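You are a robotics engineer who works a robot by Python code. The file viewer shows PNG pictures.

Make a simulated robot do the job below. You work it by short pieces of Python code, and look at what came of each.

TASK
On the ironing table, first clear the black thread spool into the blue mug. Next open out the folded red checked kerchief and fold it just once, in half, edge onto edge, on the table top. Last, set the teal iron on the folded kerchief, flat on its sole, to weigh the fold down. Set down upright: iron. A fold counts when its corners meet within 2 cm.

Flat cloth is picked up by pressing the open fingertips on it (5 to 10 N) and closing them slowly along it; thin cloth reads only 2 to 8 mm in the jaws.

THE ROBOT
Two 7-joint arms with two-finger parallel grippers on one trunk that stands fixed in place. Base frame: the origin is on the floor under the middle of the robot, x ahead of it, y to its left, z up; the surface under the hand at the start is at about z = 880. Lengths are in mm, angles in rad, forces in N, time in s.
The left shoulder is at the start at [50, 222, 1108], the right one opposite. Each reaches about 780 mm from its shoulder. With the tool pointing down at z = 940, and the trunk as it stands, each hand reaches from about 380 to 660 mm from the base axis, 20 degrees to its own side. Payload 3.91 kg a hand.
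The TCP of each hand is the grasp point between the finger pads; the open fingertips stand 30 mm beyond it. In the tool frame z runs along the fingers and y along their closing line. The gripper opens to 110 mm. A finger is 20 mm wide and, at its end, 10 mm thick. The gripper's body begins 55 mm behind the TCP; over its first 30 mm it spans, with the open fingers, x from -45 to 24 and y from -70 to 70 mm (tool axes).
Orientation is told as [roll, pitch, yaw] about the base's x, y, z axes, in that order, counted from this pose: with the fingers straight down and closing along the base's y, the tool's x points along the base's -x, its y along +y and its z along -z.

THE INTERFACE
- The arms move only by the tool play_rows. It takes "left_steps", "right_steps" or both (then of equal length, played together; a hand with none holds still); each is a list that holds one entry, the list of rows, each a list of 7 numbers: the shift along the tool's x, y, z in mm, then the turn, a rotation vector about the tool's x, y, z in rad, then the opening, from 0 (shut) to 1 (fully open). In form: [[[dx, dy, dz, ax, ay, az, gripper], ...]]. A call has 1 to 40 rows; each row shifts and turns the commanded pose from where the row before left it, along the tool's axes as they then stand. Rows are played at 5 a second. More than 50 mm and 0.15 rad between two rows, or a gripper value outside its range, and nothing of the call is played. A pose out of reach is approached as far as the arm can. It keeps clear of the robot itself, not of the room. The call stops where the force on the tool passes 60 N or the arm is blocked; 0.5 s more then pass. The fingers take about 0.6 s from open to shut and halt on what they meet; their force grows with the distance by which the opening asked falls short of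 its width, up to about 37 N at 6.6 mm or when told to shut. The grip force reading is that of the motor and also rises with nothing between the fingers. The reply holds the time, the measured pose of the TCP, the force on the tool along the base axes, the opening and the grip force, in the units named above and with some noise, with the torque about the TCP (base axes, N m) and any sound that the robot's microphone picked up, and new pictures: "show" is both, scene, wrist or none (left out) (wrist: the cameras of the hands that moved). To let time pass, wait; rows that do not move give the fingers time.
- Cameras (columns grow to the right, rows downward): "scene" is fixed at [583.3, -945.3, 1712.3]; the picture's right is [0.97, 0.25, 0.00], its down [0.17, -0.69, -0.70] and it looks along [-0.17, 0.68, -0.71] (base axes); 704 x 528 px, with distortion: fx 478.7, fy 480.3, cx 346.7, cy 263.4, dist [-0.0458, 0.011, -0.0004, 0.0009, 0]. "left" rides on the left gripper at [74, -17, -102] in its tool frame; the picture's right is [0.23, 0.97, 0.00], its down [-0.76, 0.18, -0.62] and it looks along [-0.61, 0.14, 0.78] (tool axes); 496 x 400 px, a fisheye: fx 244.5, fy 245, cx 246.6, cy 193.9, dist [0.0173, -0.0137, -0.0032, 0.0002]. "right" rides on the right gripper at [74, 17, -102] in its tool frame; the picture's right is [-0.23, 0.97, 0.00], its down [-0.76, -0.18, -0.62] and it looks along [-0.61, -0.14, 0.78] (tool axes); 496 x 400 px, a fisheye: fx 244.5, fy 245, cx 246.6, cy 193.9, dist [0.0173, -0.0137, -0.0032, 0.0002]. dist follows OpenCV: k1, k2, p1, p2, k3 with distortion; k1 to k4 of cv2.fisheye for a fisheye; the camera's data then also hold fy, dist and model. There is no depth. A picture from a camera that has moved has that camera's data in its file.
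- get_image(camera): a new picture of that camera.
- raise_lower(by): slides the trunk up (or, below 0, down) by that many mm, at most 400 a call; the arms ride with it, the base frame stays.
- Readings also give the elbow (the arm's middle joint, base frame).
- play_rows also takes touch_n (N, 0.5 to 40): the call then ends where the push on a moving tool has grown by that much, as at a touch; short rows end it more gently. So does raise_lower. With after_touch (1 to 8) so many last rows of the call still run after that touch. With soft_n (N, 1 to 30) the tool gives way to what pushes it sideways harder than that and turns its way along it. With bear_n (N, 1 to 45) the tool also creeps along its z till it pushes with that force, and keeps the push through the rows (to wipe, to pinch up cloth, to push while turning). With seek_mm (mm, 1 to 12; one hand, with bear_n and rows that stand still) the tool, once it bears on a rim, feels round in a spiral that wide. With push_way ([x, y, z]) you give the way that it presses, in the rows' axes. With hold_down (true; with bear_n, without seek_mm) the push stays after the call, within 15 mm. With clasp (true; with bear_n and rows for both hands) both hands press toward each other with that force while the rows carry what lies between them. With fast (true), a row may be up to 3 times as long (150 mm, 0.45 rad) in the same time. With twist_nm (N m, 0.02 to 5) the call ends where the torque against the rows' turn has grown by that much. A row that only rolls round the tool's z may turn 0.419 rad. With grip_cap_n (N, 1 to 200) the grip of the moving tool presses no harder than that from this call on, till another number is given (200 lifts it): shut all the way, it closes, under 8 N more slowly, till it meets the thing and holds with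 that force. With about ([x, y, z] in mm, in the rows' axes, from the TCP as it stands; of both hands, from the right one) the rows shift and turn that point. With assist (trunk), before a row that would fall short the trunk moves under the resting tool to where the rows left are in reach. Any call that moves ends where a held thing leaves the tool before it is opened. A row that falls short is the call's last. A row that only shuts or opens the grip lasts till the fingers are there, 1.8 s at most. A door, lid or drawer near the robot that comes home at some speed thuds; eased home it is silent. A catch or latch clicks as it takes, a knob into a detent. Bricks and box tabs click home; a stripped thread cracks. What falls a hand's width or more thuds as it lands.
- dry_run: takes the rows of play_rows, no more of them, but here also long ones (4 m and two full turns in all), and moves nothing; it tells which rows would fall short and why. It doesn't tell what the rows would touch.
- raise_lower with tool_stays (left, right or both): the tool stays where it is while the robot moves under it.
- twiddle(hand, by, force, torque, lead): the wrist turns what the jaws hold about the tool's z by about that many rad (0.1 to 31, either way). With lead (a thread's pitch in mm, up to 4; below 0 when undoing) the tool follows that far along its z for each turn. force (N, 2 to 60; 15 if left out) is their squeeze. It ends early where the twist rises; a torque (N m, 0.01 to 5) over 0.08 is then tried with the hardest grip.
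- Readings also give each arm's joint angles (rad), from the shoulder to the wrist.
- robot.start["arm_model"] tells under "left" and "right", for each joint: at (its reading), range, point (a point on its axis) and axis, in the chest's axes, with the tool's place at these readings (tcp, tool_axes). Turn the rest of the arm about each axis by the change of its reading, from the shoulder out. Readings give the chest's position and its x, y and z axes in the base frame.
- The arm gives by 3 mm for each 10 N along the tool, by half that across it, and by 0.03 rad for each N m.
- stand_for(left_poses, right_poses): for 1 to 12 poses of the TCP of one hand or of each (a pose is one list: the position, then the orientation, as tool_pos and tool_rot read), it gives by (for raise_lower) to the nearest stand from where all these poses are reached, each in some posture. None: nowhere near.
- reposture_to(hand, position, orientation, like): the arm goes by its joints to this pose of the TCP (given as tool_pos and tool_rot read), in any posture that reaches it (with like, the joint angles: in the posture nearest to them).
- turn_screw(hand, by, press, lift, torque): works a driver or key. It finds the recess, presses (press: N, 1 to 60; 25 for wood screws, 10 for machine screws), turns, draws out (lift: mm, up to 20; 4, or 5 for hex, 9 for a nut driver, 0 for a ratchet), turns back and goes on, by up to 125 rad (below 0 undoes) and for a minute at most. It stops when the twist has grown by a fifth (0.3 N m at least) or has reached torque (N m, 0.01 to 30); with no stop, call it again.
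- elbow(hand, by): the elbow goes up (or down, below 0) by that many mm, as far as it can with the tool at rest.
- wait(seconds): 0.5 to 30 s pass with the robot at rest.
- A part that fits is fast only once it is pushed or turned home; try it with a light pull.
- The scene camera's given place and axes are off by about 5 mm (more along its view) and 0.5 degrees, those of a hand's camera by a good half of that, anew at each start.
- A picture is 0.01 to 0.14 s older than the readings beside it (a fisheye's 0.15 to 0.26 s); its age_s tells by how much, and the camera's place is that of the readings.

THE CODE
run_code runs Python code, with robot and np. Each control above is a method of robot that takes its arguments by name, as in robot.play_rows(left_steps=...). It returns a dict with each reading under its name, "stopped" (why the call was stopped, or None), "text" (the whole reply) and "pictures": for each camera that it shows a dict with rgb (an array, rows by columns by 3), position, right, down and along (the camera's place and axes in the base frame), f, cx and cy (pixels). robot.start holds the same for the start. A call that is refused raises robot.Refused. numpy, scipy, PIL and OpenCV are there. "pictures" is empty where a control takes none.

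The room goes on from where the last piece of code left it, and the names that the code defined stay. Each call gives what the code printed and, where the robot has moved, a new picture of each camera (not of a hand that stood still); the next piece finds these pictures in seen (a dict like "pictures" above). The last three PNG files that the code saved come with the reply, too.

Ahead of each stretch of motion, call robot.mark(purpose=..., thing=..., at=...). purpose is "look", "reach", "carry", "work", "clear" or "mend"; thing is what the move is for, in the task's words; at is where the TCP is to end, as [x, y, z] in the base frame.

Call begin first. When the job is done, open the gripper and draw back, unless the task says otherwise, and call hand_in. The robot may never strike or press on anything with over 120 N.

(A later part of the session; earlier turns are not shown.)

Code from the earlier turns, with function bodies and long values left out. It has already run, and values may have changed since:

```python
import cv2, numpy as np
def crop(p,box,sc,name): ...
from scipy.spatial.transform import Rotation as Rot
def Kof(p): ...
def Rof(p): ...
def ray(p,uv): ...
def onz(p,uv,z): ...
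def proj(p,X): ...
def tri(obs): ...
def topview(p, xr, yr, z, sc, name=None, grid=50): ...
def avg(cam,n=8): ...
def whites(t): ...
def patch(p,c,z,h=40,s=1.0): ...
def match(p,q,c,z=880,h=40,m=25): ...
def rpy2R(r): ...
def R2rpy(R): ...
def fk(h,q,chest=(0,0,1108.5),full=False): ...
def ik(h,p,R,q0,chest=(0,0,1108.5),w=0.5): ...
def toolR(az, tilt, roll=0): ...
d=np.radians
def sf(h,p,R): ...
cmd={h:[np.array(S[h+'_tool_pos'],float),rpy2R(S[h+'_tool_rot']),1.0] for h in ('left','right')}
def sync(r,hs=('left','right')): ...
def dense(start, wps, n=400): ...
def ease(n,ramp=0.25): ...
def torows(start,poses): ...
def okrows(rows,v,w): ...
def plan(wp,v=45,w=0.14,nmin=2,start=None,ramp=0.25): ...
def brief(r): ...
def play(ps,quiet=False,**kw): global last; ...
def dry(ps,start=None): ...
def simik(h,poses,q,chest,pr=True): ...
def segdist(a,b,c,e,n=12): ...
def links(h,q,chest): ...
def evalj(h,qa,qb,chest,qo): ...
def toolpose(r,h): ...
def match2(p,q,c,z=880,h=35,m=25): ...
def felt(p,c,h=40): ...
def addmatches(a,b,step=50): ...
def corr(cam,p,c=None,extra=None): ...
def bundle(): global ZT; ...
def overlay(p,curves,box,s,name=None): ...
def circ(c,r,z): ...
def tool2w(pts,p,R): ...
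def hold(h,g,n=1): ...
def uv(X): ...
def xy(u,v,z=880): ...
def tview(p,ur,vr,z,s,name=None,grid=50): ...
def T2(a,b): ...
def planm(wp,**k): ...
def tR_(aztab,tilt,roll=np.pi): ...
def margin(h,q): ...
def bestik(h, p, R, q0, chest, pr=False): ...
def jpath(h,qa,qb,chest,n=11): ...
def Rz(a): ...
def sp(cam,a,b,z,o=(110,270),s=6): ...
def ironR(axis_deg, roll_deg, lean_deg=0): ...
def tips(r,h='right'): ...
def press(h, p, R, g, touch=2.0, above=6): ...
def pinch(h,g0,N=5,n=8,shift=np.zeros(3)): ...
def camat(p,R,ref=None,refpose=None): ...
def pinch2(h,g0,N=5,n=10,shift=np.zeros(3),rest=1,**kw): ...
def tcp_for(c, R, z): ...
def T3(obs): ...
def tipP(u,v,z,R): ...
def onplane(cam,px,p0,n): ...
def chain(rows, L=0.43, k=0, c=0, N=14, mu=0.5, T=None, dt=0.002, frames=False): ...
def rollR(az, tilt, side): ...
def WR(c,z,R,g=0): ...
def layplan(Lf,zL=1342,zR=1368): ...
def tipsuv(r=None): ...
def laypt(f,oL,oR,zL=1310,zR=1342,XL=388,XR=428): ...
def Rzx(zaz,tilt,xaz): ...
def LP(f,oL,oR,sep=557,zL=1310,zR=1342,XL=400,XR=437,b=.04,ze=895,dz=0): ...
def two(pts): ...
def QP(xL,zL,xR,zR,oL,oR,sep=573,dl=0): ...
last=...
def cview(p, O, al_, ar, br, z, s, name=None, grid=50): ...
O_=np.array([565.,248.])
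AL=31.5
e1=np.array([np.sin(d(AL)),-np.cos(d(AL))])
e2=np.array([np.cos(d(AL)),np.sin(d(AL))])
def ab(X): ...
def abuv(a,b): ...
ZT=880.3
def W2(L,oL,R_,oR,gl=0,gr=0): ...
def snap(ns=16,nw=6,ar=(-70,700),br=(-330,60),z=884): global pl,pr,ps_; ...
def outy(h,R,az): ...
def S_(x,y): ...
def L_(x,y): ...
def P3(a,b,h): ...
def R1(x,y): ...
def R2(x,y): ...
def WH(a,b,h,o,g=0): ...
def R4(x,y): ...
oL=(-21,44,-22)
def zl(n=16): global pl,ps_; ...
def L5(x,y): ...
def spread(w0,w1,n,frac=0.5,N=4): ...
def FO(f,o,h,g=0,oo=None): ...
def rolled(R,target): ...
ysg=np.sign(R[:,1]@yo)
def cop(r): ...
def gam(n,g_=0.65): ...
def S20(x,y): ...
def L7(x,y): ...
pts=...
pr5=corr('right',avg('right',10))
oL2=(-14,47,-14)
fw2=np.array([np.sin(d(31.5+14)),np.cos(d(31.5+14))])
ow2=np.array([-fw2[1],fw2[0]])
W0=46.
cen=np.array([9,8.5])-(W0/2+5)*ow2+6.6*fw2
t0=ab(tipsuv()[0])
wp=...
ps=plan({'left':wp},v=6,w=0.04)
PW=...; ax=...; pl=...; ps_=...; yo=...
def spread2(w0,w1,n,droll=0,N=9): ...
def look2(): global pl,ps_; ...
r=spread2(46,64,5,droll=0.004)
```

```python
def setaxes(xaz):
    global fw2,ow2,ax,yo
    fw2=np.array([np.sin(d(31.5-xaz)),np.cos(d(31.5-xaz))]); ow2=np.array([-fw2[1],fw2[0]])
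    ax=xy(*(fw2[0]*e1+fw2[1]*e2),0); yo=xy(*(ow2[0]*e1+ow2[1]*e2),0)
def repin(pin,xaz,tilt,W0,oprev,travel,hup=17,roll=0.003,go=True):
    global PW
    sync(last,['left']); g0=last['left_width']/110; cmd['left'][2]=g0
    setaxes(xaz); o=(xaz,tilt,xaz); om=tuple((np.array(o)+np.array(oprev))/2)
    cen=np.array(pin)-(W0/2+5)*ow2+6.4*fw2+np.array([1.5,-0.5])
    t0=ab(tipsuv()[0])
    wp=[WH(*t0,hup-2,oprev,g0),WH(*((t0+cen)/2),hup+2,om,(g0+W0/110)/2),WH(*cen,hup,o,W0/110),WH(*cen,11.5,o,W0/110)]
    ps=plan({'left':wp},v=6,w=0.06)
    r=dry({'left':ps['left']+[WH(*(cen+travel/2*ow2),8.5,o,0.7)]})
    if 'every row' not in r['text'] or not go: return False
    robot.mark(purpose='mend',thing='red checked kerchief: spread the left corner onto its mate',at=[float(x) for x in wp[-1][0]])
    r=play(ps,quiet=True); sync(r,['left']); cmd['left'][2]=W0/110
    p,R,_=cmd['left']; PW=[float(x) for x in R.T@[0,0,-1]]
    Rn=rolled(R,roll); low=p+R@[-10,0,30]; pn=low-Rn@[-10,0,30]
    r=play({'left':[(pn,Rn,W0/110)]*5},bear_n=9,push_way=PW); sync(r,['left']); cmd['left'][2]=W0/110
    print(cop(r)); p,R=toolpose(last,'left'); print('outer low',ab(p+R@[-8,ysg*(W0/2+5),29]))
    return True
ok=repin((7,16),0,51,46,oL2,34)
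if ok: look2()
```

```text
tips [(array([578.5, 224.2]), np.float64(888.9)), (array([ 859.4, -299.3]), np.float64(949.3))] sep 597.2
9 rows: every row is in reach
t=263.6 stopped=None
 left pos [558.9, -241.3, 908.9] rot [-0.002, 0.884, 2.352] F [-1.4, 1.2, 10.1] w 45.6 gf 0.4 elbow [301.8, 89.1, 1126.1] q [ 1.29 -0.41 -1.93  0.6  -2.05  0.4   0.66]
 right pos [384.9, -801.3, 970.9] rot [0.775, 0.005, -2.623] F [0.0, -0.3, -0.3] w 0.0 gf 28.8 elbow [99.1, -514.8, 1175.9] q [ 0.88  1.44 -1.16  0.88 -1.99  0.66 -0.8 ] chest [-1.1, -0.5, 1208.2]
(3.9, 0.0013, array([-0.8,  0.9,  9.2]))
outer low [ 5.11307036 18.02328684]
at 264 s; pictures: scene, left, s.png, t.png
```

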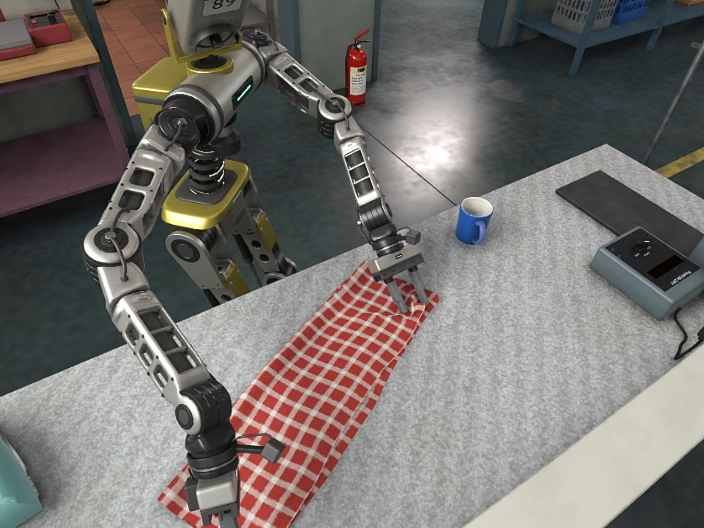

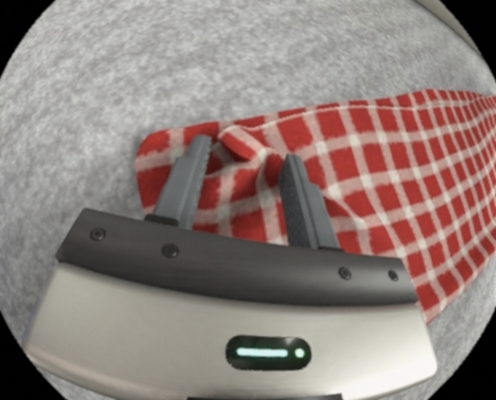

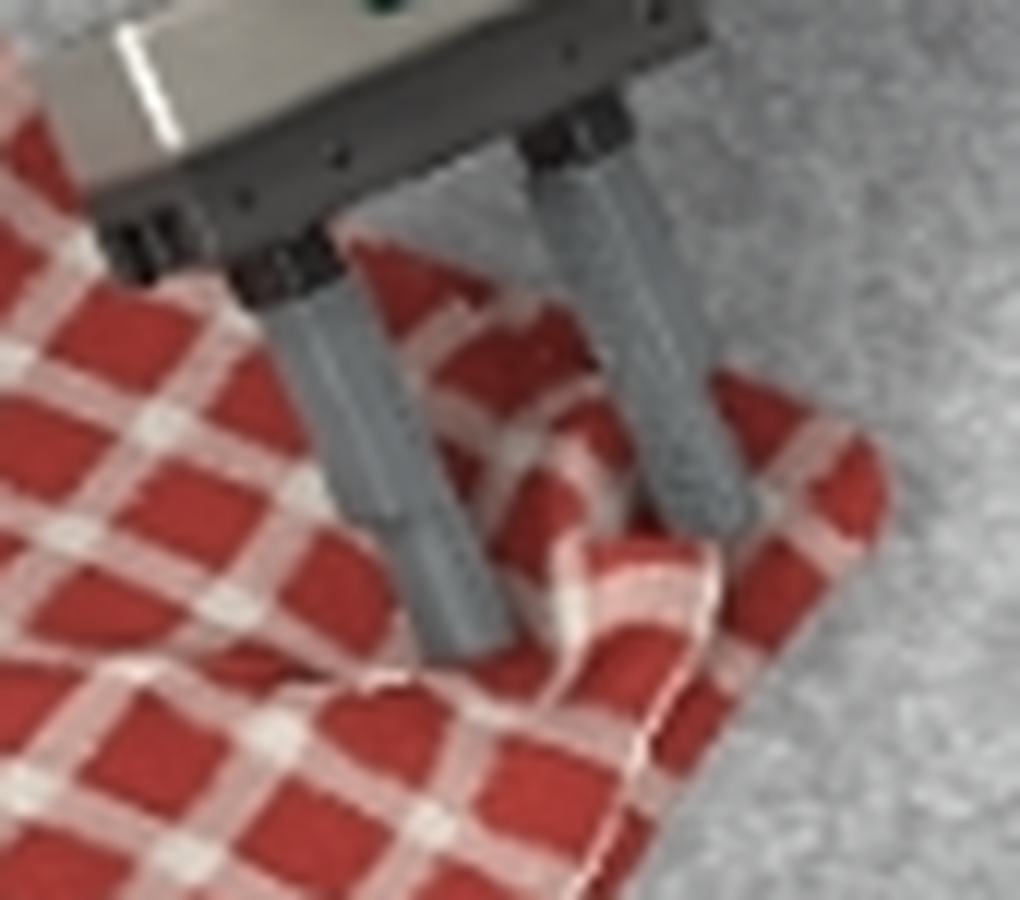

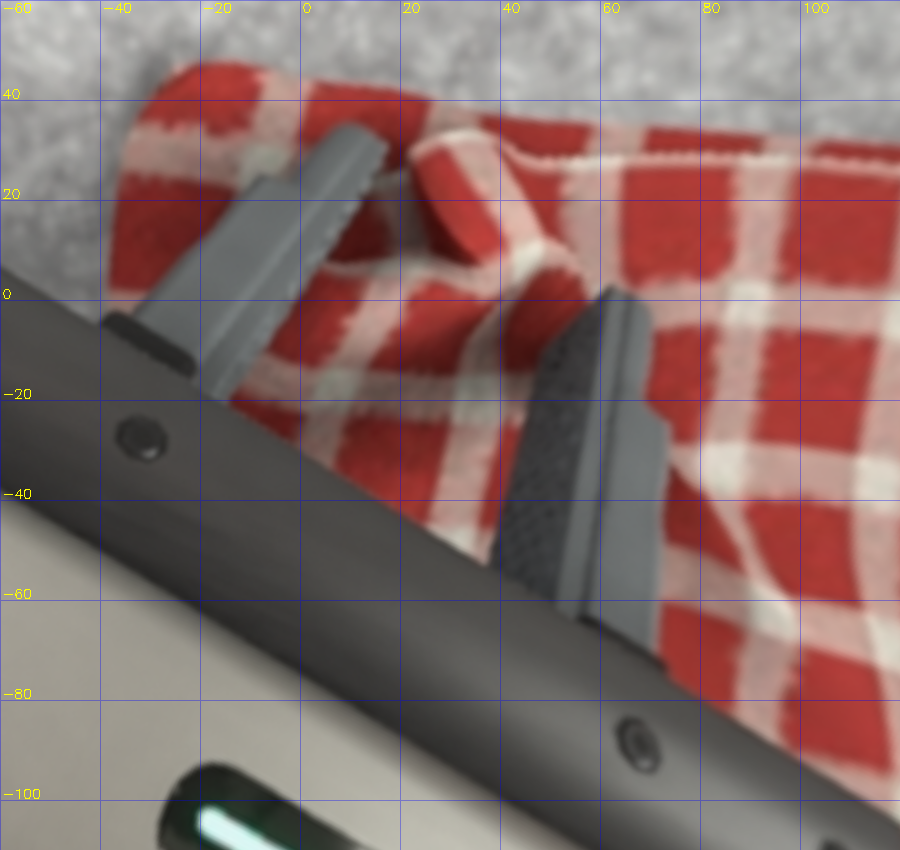

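```python
r=spread2(46,74,7,droll=0.003); look2()
```

```text
t=266.8 stopped=None
 left pos [565.7, -234.1, 908.9] rot [-0.003, 0.887, 2.351] F [-2.4, -2.0, 9.8] w 73.8 gf 0.0 elbow [305.4, 93.0, 1125.9] q [ 1.28 -0.39 -1.92  0.59 -2.02  0.39  0.62]
 right pos [384.8, -801.5, 970.9] rot [0.774, 0.006, -2.623] F [0.2, -0.3, 0.1] w 0.0 gf 28.6 elbow [99.1, -514.8, 1175.9] q [ 0.88  1.44 -1.16  0.88 -1.99  0.66 -0.8 ] chest [-0.7, 0.9, 1208.5]
(15.1, 0.0019, array([-2.4, -2. ,  9.8]))
outer low [-15.36963109  30.36037546] 4.157769701084135 inner [ 56.16323059 -13.6739788 ] 3.9985713575780437
at 267 s; pictures: scene, left, s.png, t.png
```

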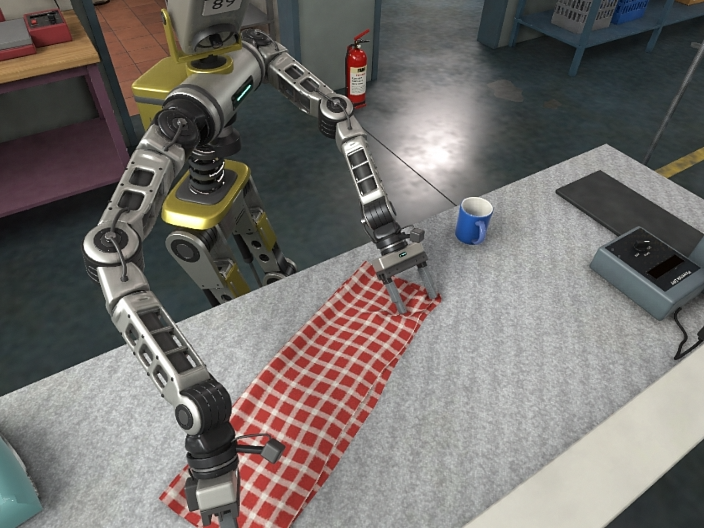

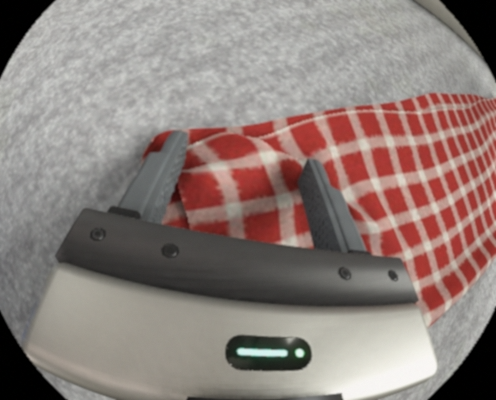

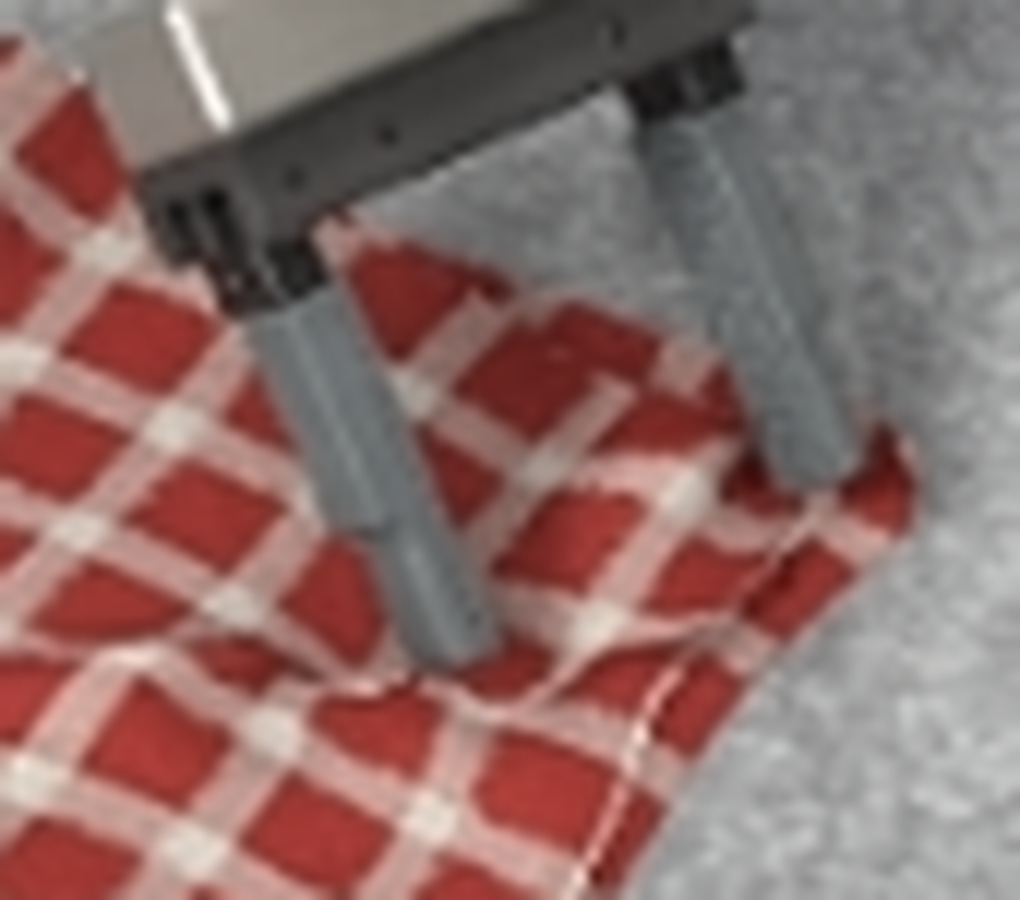

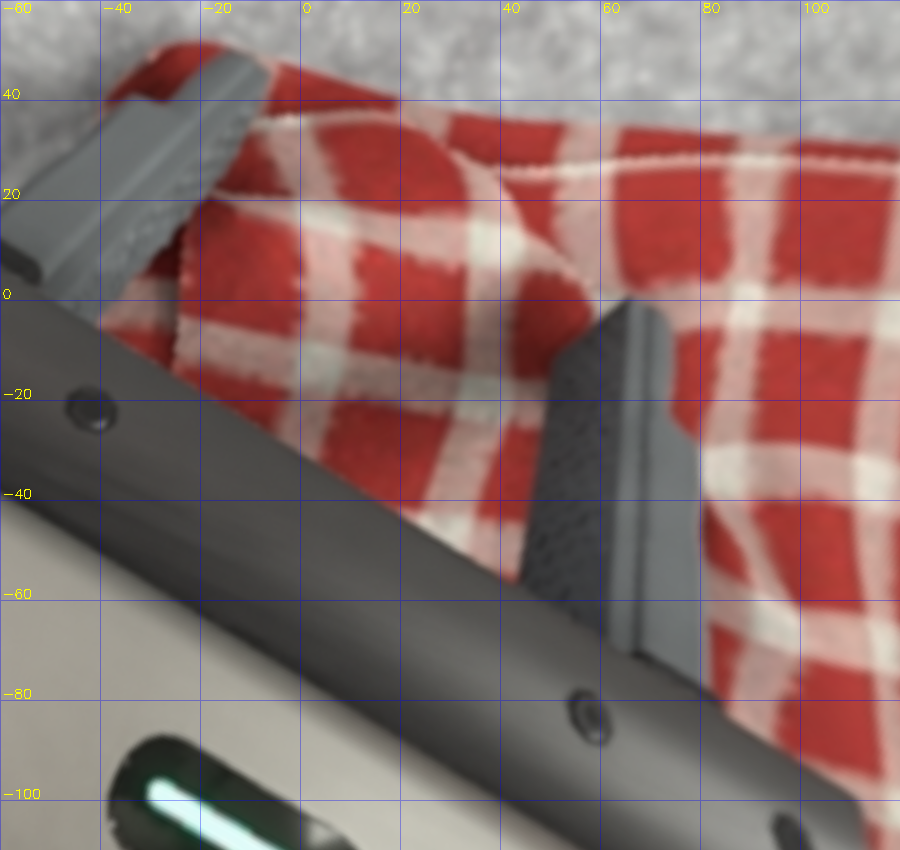

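```python
sync(last,['left']); g0=last['left_width']/110; cmd['left'][2]=g0
setaxes(-24); o3=(-24,50,-24); W0=50.
cen=np.array([-12,24])-(W0/2+5)*ow2+6.4*fw2
t0=ab(tipsuv()[0])
wp=[WH(*t0,24,(0,51,0),g0),WH(*((t0+cen)/2),38,(-12,50.5,-12),(g0+W0/110)/2),WH(*(cen-8*ow2-4*fw2),40,o3,W0/110)]
ps=plan({'left':wp},v=10,w=0.07)
r=dry({'left':ps['left']+[WH(*cen,9,o3,0.5),WH(*(cen+12*ow2),9,o3,0.7)]})
if 'every row' in r['text']:
    robot.mark(purpose='mend',thing='red checked kerchief: left corner',at=[float(x) for x in wp[-1][0]])
    r=play(ps); look2(); crop(pl,(130,60,290,220),6,'w.png')
```

```text
tips [(array([588.6, 234.9]), np.float64(889.9)), (array([ 859.4, -299.3]), np.float64(949.4))] sep 601.9
11 rows: left hand would fall short: row 11 (row 11: joint 2 at its end (1 is at the shoulder); short by 4.0 mm and 0.0 rad; the last pose is in reach with the trunk moved by -50.0 mm; with assist the robot looks for a place from which the rows are in reach)
at 267 s; pictures: scene
```

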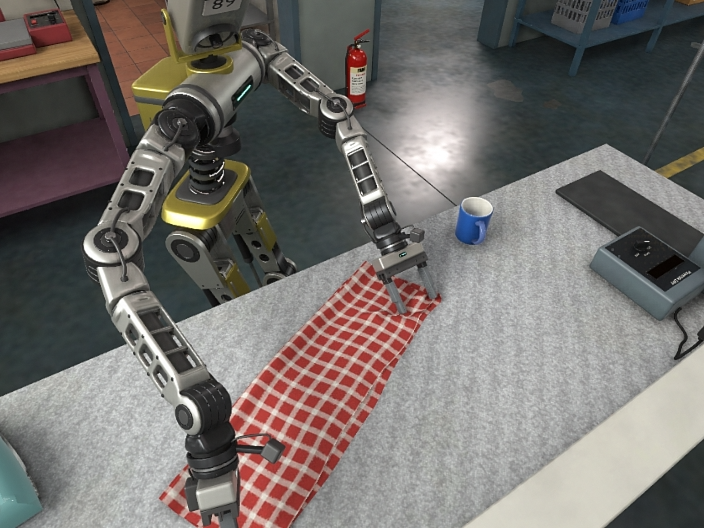

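```python
o3=(-24,54,-24)
wp=[WH(*t0,24,(0,51,0),g0),WH(*((t0+cen)/2),38,(-12,52.5,-12),(g0+W0/110)/2),WH(*(cen-8*ow2-4*fw2),40,o3,W0/110)]
ps=plan({'left':wp},v=10,w=0.07)
r=dry({'left':ps['left']+[WH(*cen,9,o3,0.5),WH(*(cen+12*ow2),9,o3,0.7)]})
p_,R_,_=WH(*cen,9,o3); print('module lowest',(p_+R_@[-45,0,-55])[2]-ZT)
if 'every row' in r['text']:
    robot.mark(purpose='mend',thing='red checked kerchief: left corner',at=[float(x) for x in wp[-1][0]])
    r=play(ps); look2(); crop(pl,(130,60,290,220),6,'w.png')
```

```text
11 rows: every row is in reach
module lowest 22.55598169798759
t=269.1 stopped=None
 left pos [560.8, -208.7, 934.7] rot [0.002, 0.928, 1.939] F [0.0, 0.2, 0.6] w 49.8 gf 0.1 elbow [320.6, 146.2, 1111.6] q [ 1.23 -0.19 -1.56  0.7  -1.38  0.5  -0.59]
 right pos [386.2, -801.7, 971.1] rot [0.772, 0.005, -2.623] F [0.0, -0.4, -0.3] w 0.0 gf 29.1 elbow [99.1, -514.8, 1175.9] q [ 0.88  1.44 -1.16  0.88 -1.99  0.66 -0.8 ] chest [-1.3, 0.5, 1208.3]
at 269 s; pictures: scene, left, s.png, t.png, w.png
```

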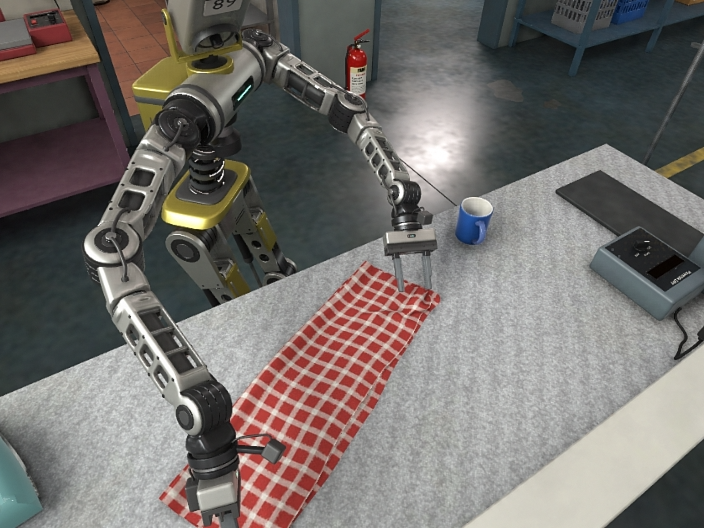

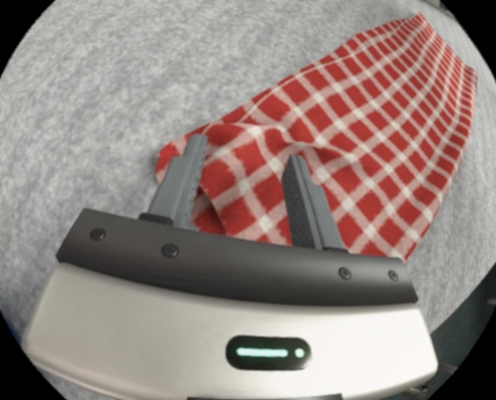

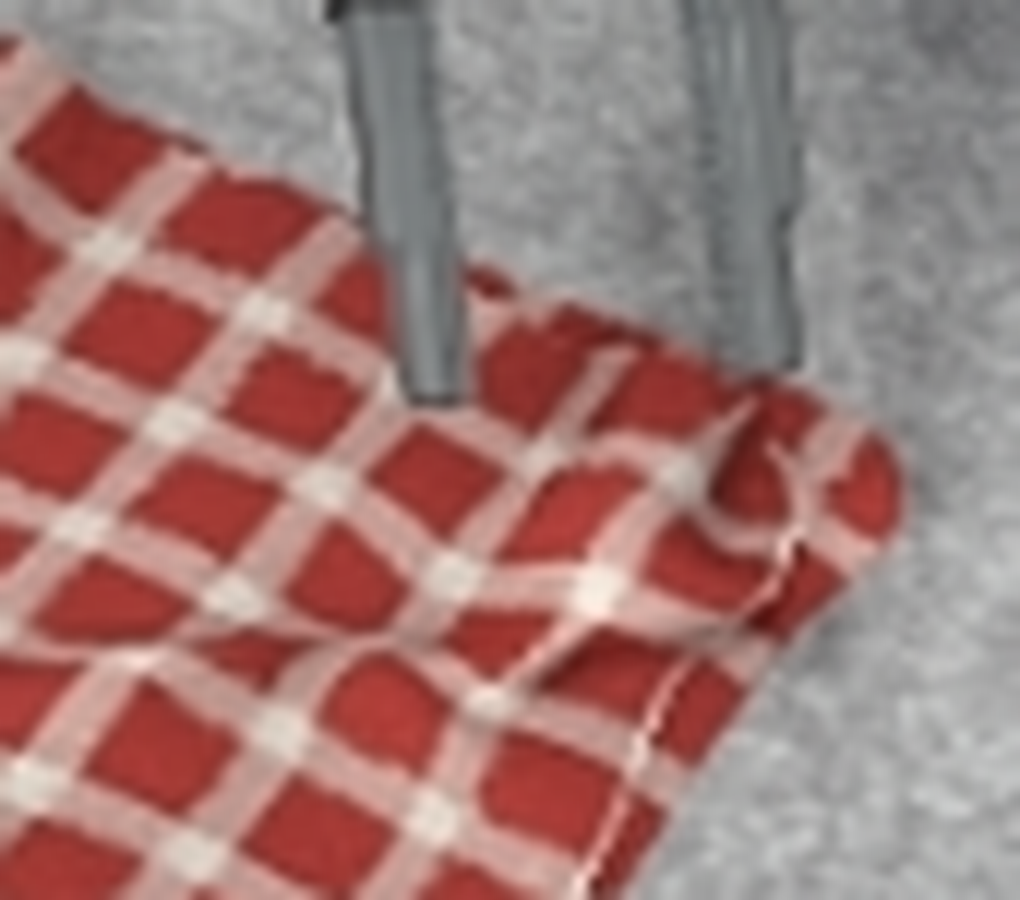

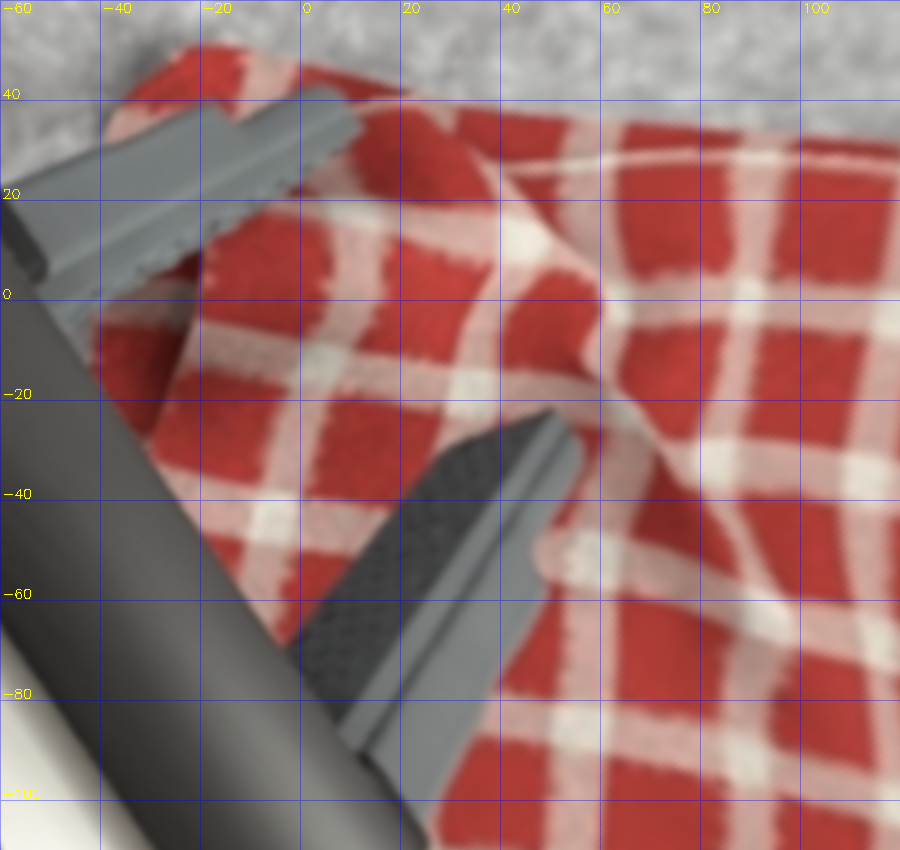

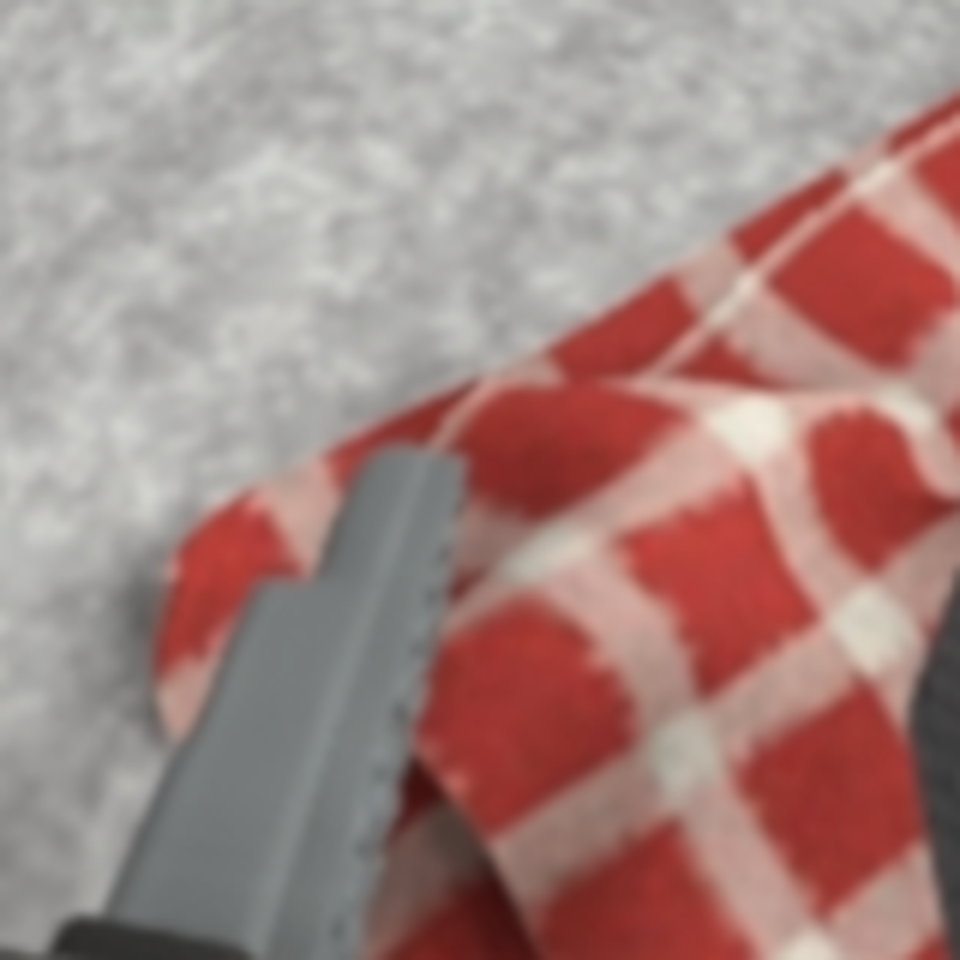

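```python
ps_=corr('scene',avg('scene',40)); crop(ps_,(405,278,445,314),25,'s.png'); gam('s.png',.8)
def S12(x,y): return (x/12+365-.5,y/12+258-.5)
def L6(x,y): return (x/6+130-.5,y/6+60-.5)
for k,q in {'tip':(772,440),'hemS1':(795,542),'round':(898,465),'low S1 edge':(868,562),'low T1 edge':(845,415)}.items(): print(k,[np.round(ab(onz(ps_,S12(*q),ZT+h)),1) for h in (3,6,10)])
pts={'T13S1':((683,480),(550,555)),'T13S2':((600,590),(750,425)),'T12S1':((540,458),(680,760)),'T12S2':((452,577),(872,628)),'T12edge':((625,352),(512,880)),'T11S1':((395,385),(808,960))}
for k,(s1,l1) in pts.items():
    X,res=tri([(ps_,S12(*s1)),(pl,L6(*l1))]); print(k,np.round(ab(X),1),'h %.1f'%(X[2]-ZT),np.round(res,1))
cview(ps_,O_,AL,(-60,80),(-60,60),ZT+4,7,'t.png',grid=20);
```

```text
tip [array([-22.6,  21.5]), array([-20.,  22.]), array([-16.5,  22.7])]
hemS1 [array([-1. , 34.1]), array([ 1.6, 34.6]), array([ 5. , 35.3])]
round [array([-27.9,  44.9]), array([-25.3,  45.4]), array([-21.7,  46. ])]
low S1 edge [array([-2.7, 47.9]), array([-0.2, 48.4]), array([ 3.2, 49. ])]
low T1 edge [array([-35.1,  31.7]), array([-32.4,  32.2]), array([-28.9,  32.9])]
T13S1 [ 6.3 13.3] h 17.0 [0.6 0.6]
T13S2 [37.5  9.1] h 16.3 [0.5 0.5]
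T12S1 [  3.3 -14.4] h 4.8 [1.3 1.3]
T12S2 [ 35.7 -19.3] h 1.8 [0.7 0.7]
T12edge [-23.3  -9.7] h 11.1 [0.1 0.1]
T11S1 [ -2.8 -44.6] h 2.2 [3.2 3.2]
at 269 s; pictures: s.png, t.png
```

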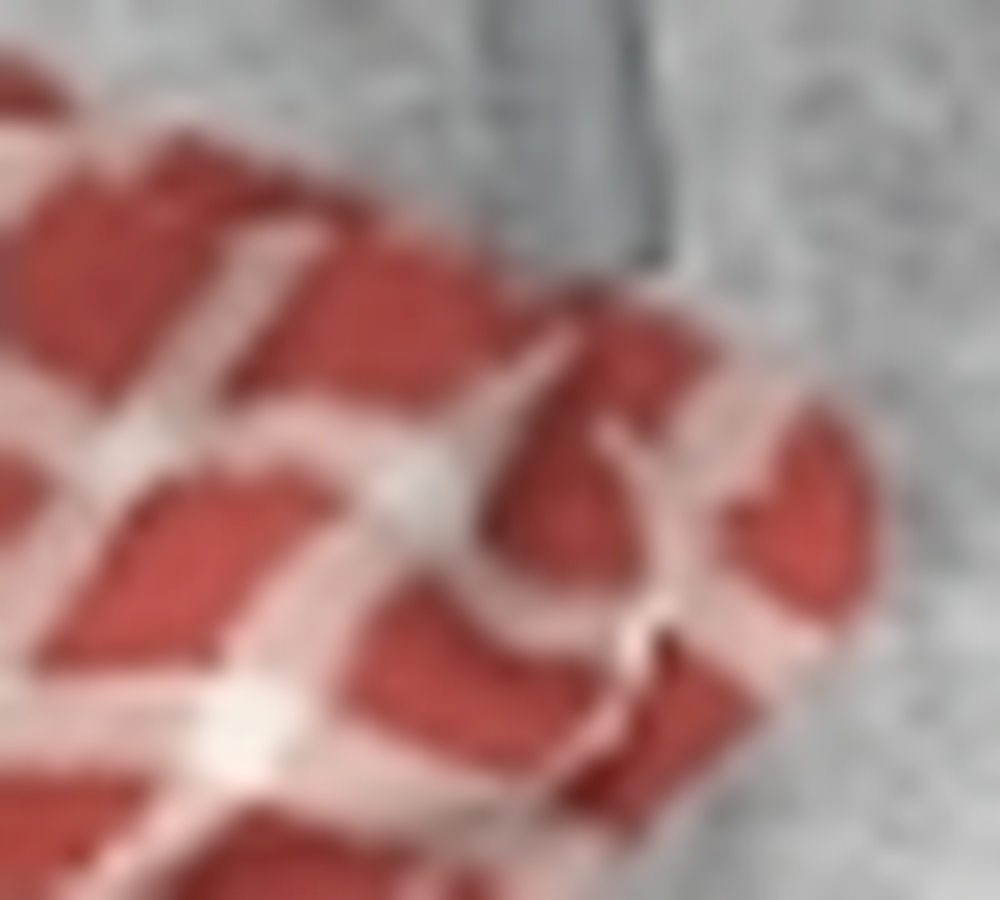

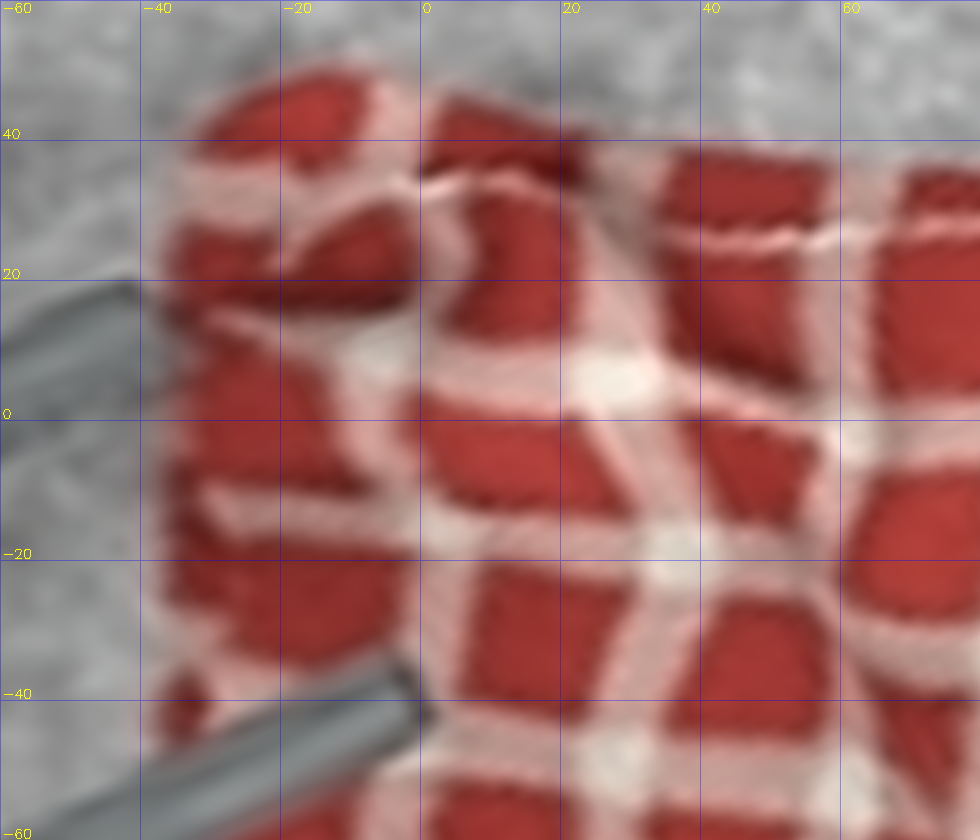

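```python
I_=np.array([30.,-20.])
def handfor(outer,tilt,h,I=I_,corr_=np.array([3.,-1.8])):
    v=np.array(outer)-I; D=np.linalg.norm(v); th=np.arctan2(v[1],-v[0]); xaz=31.5-np.degrees(th)
    f=np.array([np.sin(th),np.cos(th)]); c=I+v/2+6.2*f+corr_
    return WH(*c,h,(xaz,tilt,xaz),(D-10)/110),xaz,D-10
TL=53
sync(last,['left']); cmd['left'][2]=last['left_width']/110
w1,xaz,W0=handfor((-9,24),TL,26); w2,_,_=handfor((-9,24),TL,12); w3,xz3,W3=handfor((-15,48),TL,9.5)
print(xaz,W0,xz3,W3)
ps=plan({'left':[w1,w2]},v=8,w=0.06)
r=dry({'left':ps['left']+[w3]})
if 'every row' in r['text']:
    robot.mark(purpose='mend',thing='red checked kerchief: spread the left corner onto its mate',at=[float(x) for x in w2[0]])
    r=play(ps,quiet=True); sync(r,['left']); cmd['left'][2]=W0/110; setaxes(xaz)
    p,R,_=cmd['left']; PW=[float(x) for x in R.T@[0,0,-1]]
    Rn=rolled(R,0.005); low=p+R@[-10,0,30]; pn=low-Rn@[-10,0,30]
    r=play({'left':[(pn,Rn,W0/110)]*5},bear_n=9,push_way=PW); sync(r,['left']); cmd['left'][2]=W0/110
    print(cop(r)); p,R=toolpose(last,'left'); X=p+R@[-8,ysg*(W0/2+5),29]; Y=p+R@[-8,-ysg*(W0/2+5),29]; print('outer low',ab(X),X[2]-ZT,'inner',ab(Y))
    look2()
```

```text
-16.947386851865204 48.7962583843564 -25.004815326258814 71.54140052758476
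9 rows: left hand would fall short: row 9 (row 9: joint 2 at its end (1 is at the shoulder); short by 4.0 mm and 0.035 rad; the last pose is in reach with the trunk moved by -50.0 mm; with assist the robot looks for a place from which the rows are in reach)
at 269 s; pictures: scene
```

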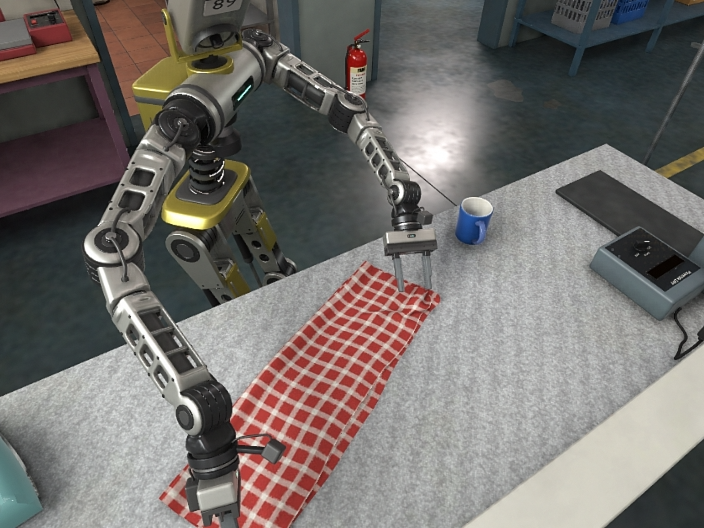

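```python
w3,xz3,W3=handfor((-15,48),58.5,9.5)
r=dry({'left':ps['left']+[w3]})
if 'every row' in r['text']:
    robot.mark(purpose='mend',thing='red checked kerchief: spread the left corner onto its mate',at=[float(x) for x in w2[0]])
    r=play(ps,quiet=True); sync(r,['left']); cmd['left'][2]=W0/110; setaxes(xaz)
    p,R,_=cmd['left']; PW=[float(x) for x in R.T@[0,0,-1]]
    Rn=rolled(R,0.005); low=p+R@[-10,0,30]; pn=low-Rn@[-10,0,30]
    r=play({'left':[(pn,Rn,W0/110)]*5},bear_n=9,push_way=PW); sync(r,['left']); cmd['left'][2]=W0/110
    print(cop(r)); p,R=toolpose(last,'left'); X=p+R@[-8,ysg*(W0/2+5),29]; Y=p+R@[-8,-ysg*(W0/2+5),29]; print('outer low',ab(X),X[2]-ZT,'inner',ab(Y))
    look2()
```

```text
9 rows: every row is in reach
t=272.6 stopped=None
 left pos [563.0, -223.0, 907.7] rot [-0.017, 0.94, 2.048] F [0.2, 0.9, 9.5] w 48.0 gf 1.1 elbow [309.7, 121.3, 1104.0] q [ 1.2  -0.28 -1.66  0.6  -1.48  0.37 -0.39]
 right pos [386.4, -801.1, 970.1] rot [0.774, 0.005, -2.623] F [-0.1, -0.7, 0.5] w 0.0 gf 28.9 elbow [99.1, -514.8, 1175.9] q [ 0.88  1.44 -1.16  0.88 -1.99  0.66 -0.8 ] chest [-0.6, 1.0, 1208.1]
(-6.6, 0.01, array([-0.9,  1.3,  8.5]))
outer low [-4.59226613 22.82239724] 4.132897018233052 inner [ 34.50122545 -21.09060109]
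at 273 s; pictures: scene, left, s.png, t.png
```

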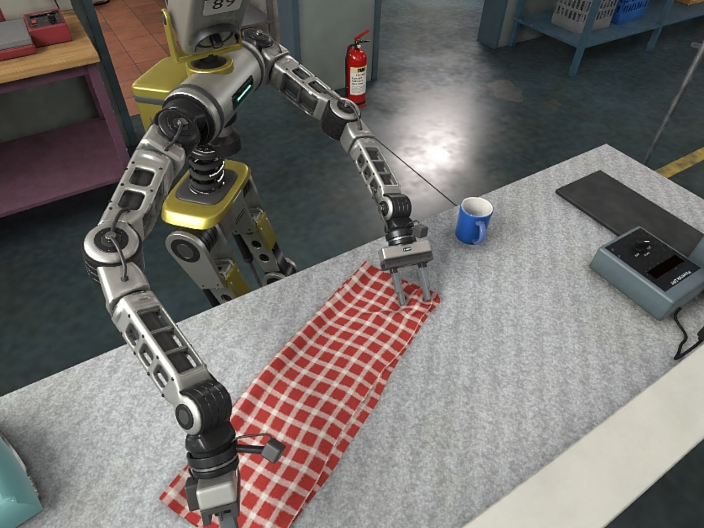

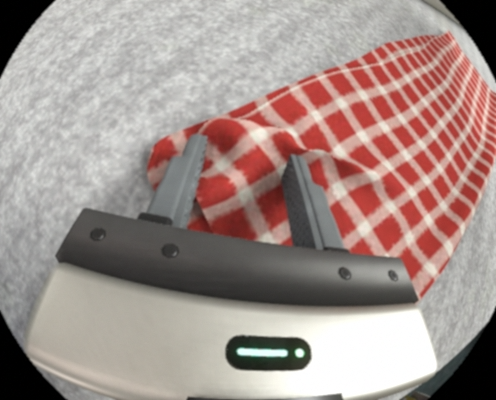

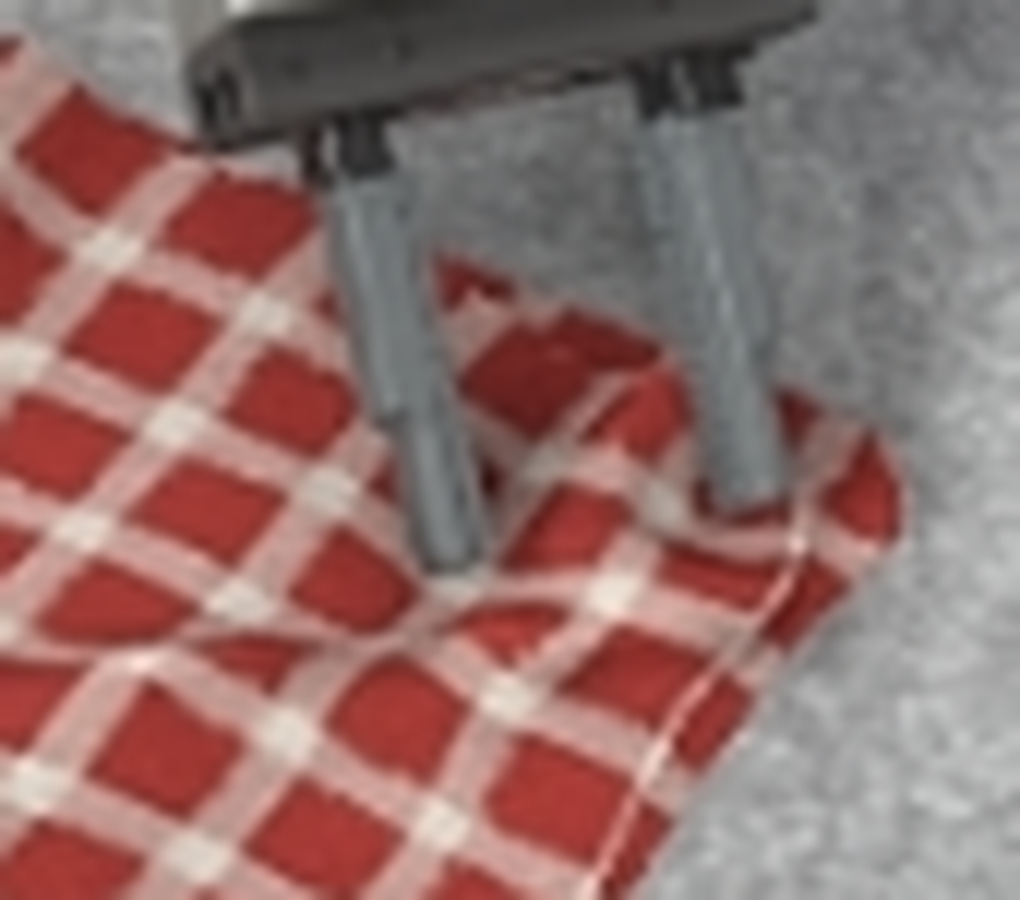

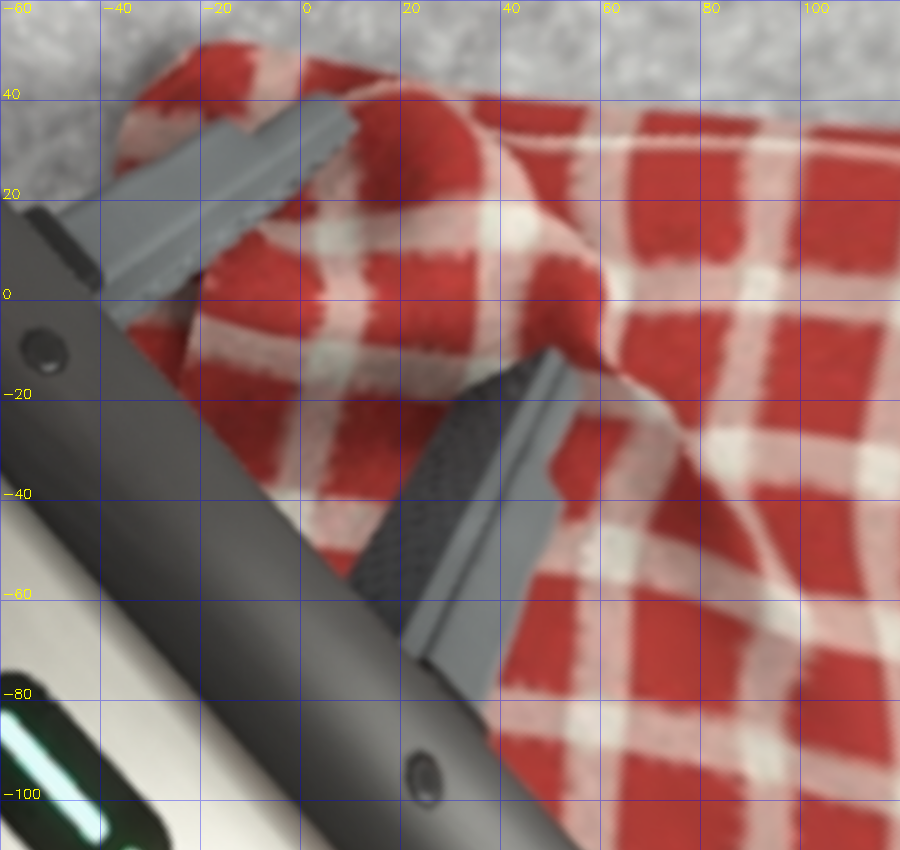

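```python
p,R,_=cmd['left']; W0=last['left_width']
Xo=p+R@[-8,ysg*(W0/2+5),29]; Xi=p+R@[-8,-ysg*(W0/2+5),29]
v0=ab(Xo)-ab(Xi); v1=np.array([-12.5,46.])-ab(Xi)
poses=[]; n=7
for k in range(1,n+1):
    s=k/n; v=v0+(v1-v0)*s; D=np.linalg.norm(v)
    dyaw=np.arctan2(v[1],v[0])-np.arctan2(v0[1],v0[0])
    Rt=Rot.from_rotvec(R[:,1]*d(4.6*s)).as_matrix()@R
    if Rt[2,2]<R[2,2]: Rt=Rot.from_rotvec(-R[:,1]*d(4.6*s)).as_matrix()@R
    Rn=Rot.from_rotvec([0,0,dyaw]).as_matrix()@Rt
    pn=Xi-Rn@[-8,-ysg*D/2,29]+yo*2.0*min(1,2*s)
    poses+=[(pn,Rn,(D-10)/110)]*2
print(np.degrees(dyaw),D-10,np.degrees(np.arccos(-Rn[2,2])))
r=dry({'left':poses})
if 'every row' in r['text']:
    r=play({'left':poses},bear_n=9,push_way=PW); sync(r,['left']); W1=r['left_width']; cmd['left'][2]=(D-10)/110
    print(cop(r)); p,R=toolpose(last,'left'); X=p+R@[-8,ysg*(W1/2+5),29]; Y=p+R@[-8,-ysg*(W1/2+5),29]; print('outer low',ab(X),X[2]-ZT,'inner',ab(Y))
    look2()
```

```text
-6.6958191219707075 71.52079387112813 58.46374346171994
14 rows: every row is in reach
t=275.6 stopped=None
 left pos [575.8, -220.1, 905.7] rot [-0.015, 1.013, 1.94] F [-2.7, -0.3, 7.2] w 70.7 gf 0.0 elbow [291.0, 87.3, 1096.8] q [ 1.12 -0.4  -1.29  0.26 -1.19  0.53 -1.15]
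 right pos [386.3, -801.3, 970.0] rot [0.774, 0.005, -2.623] F [0.1, -0.2, -0.6] w 0.0 gf 28.6 elbow [99.1, -514.8, 1175.9] q [ 0.88  1.44 -1.16  0.88 -1.99  0.66 -0.8 ] chest [-0.5, 0.7, 1208.0]
(5.5, 0.0079, array([-2.7, -0.3,  7.2]))
outer low [-11.5703803   44.84726382] 3.5844783124440482 inner [ 35.2124784  -20.90563433]
at 276 s; pictures: scene, left, s.png, t.png
```

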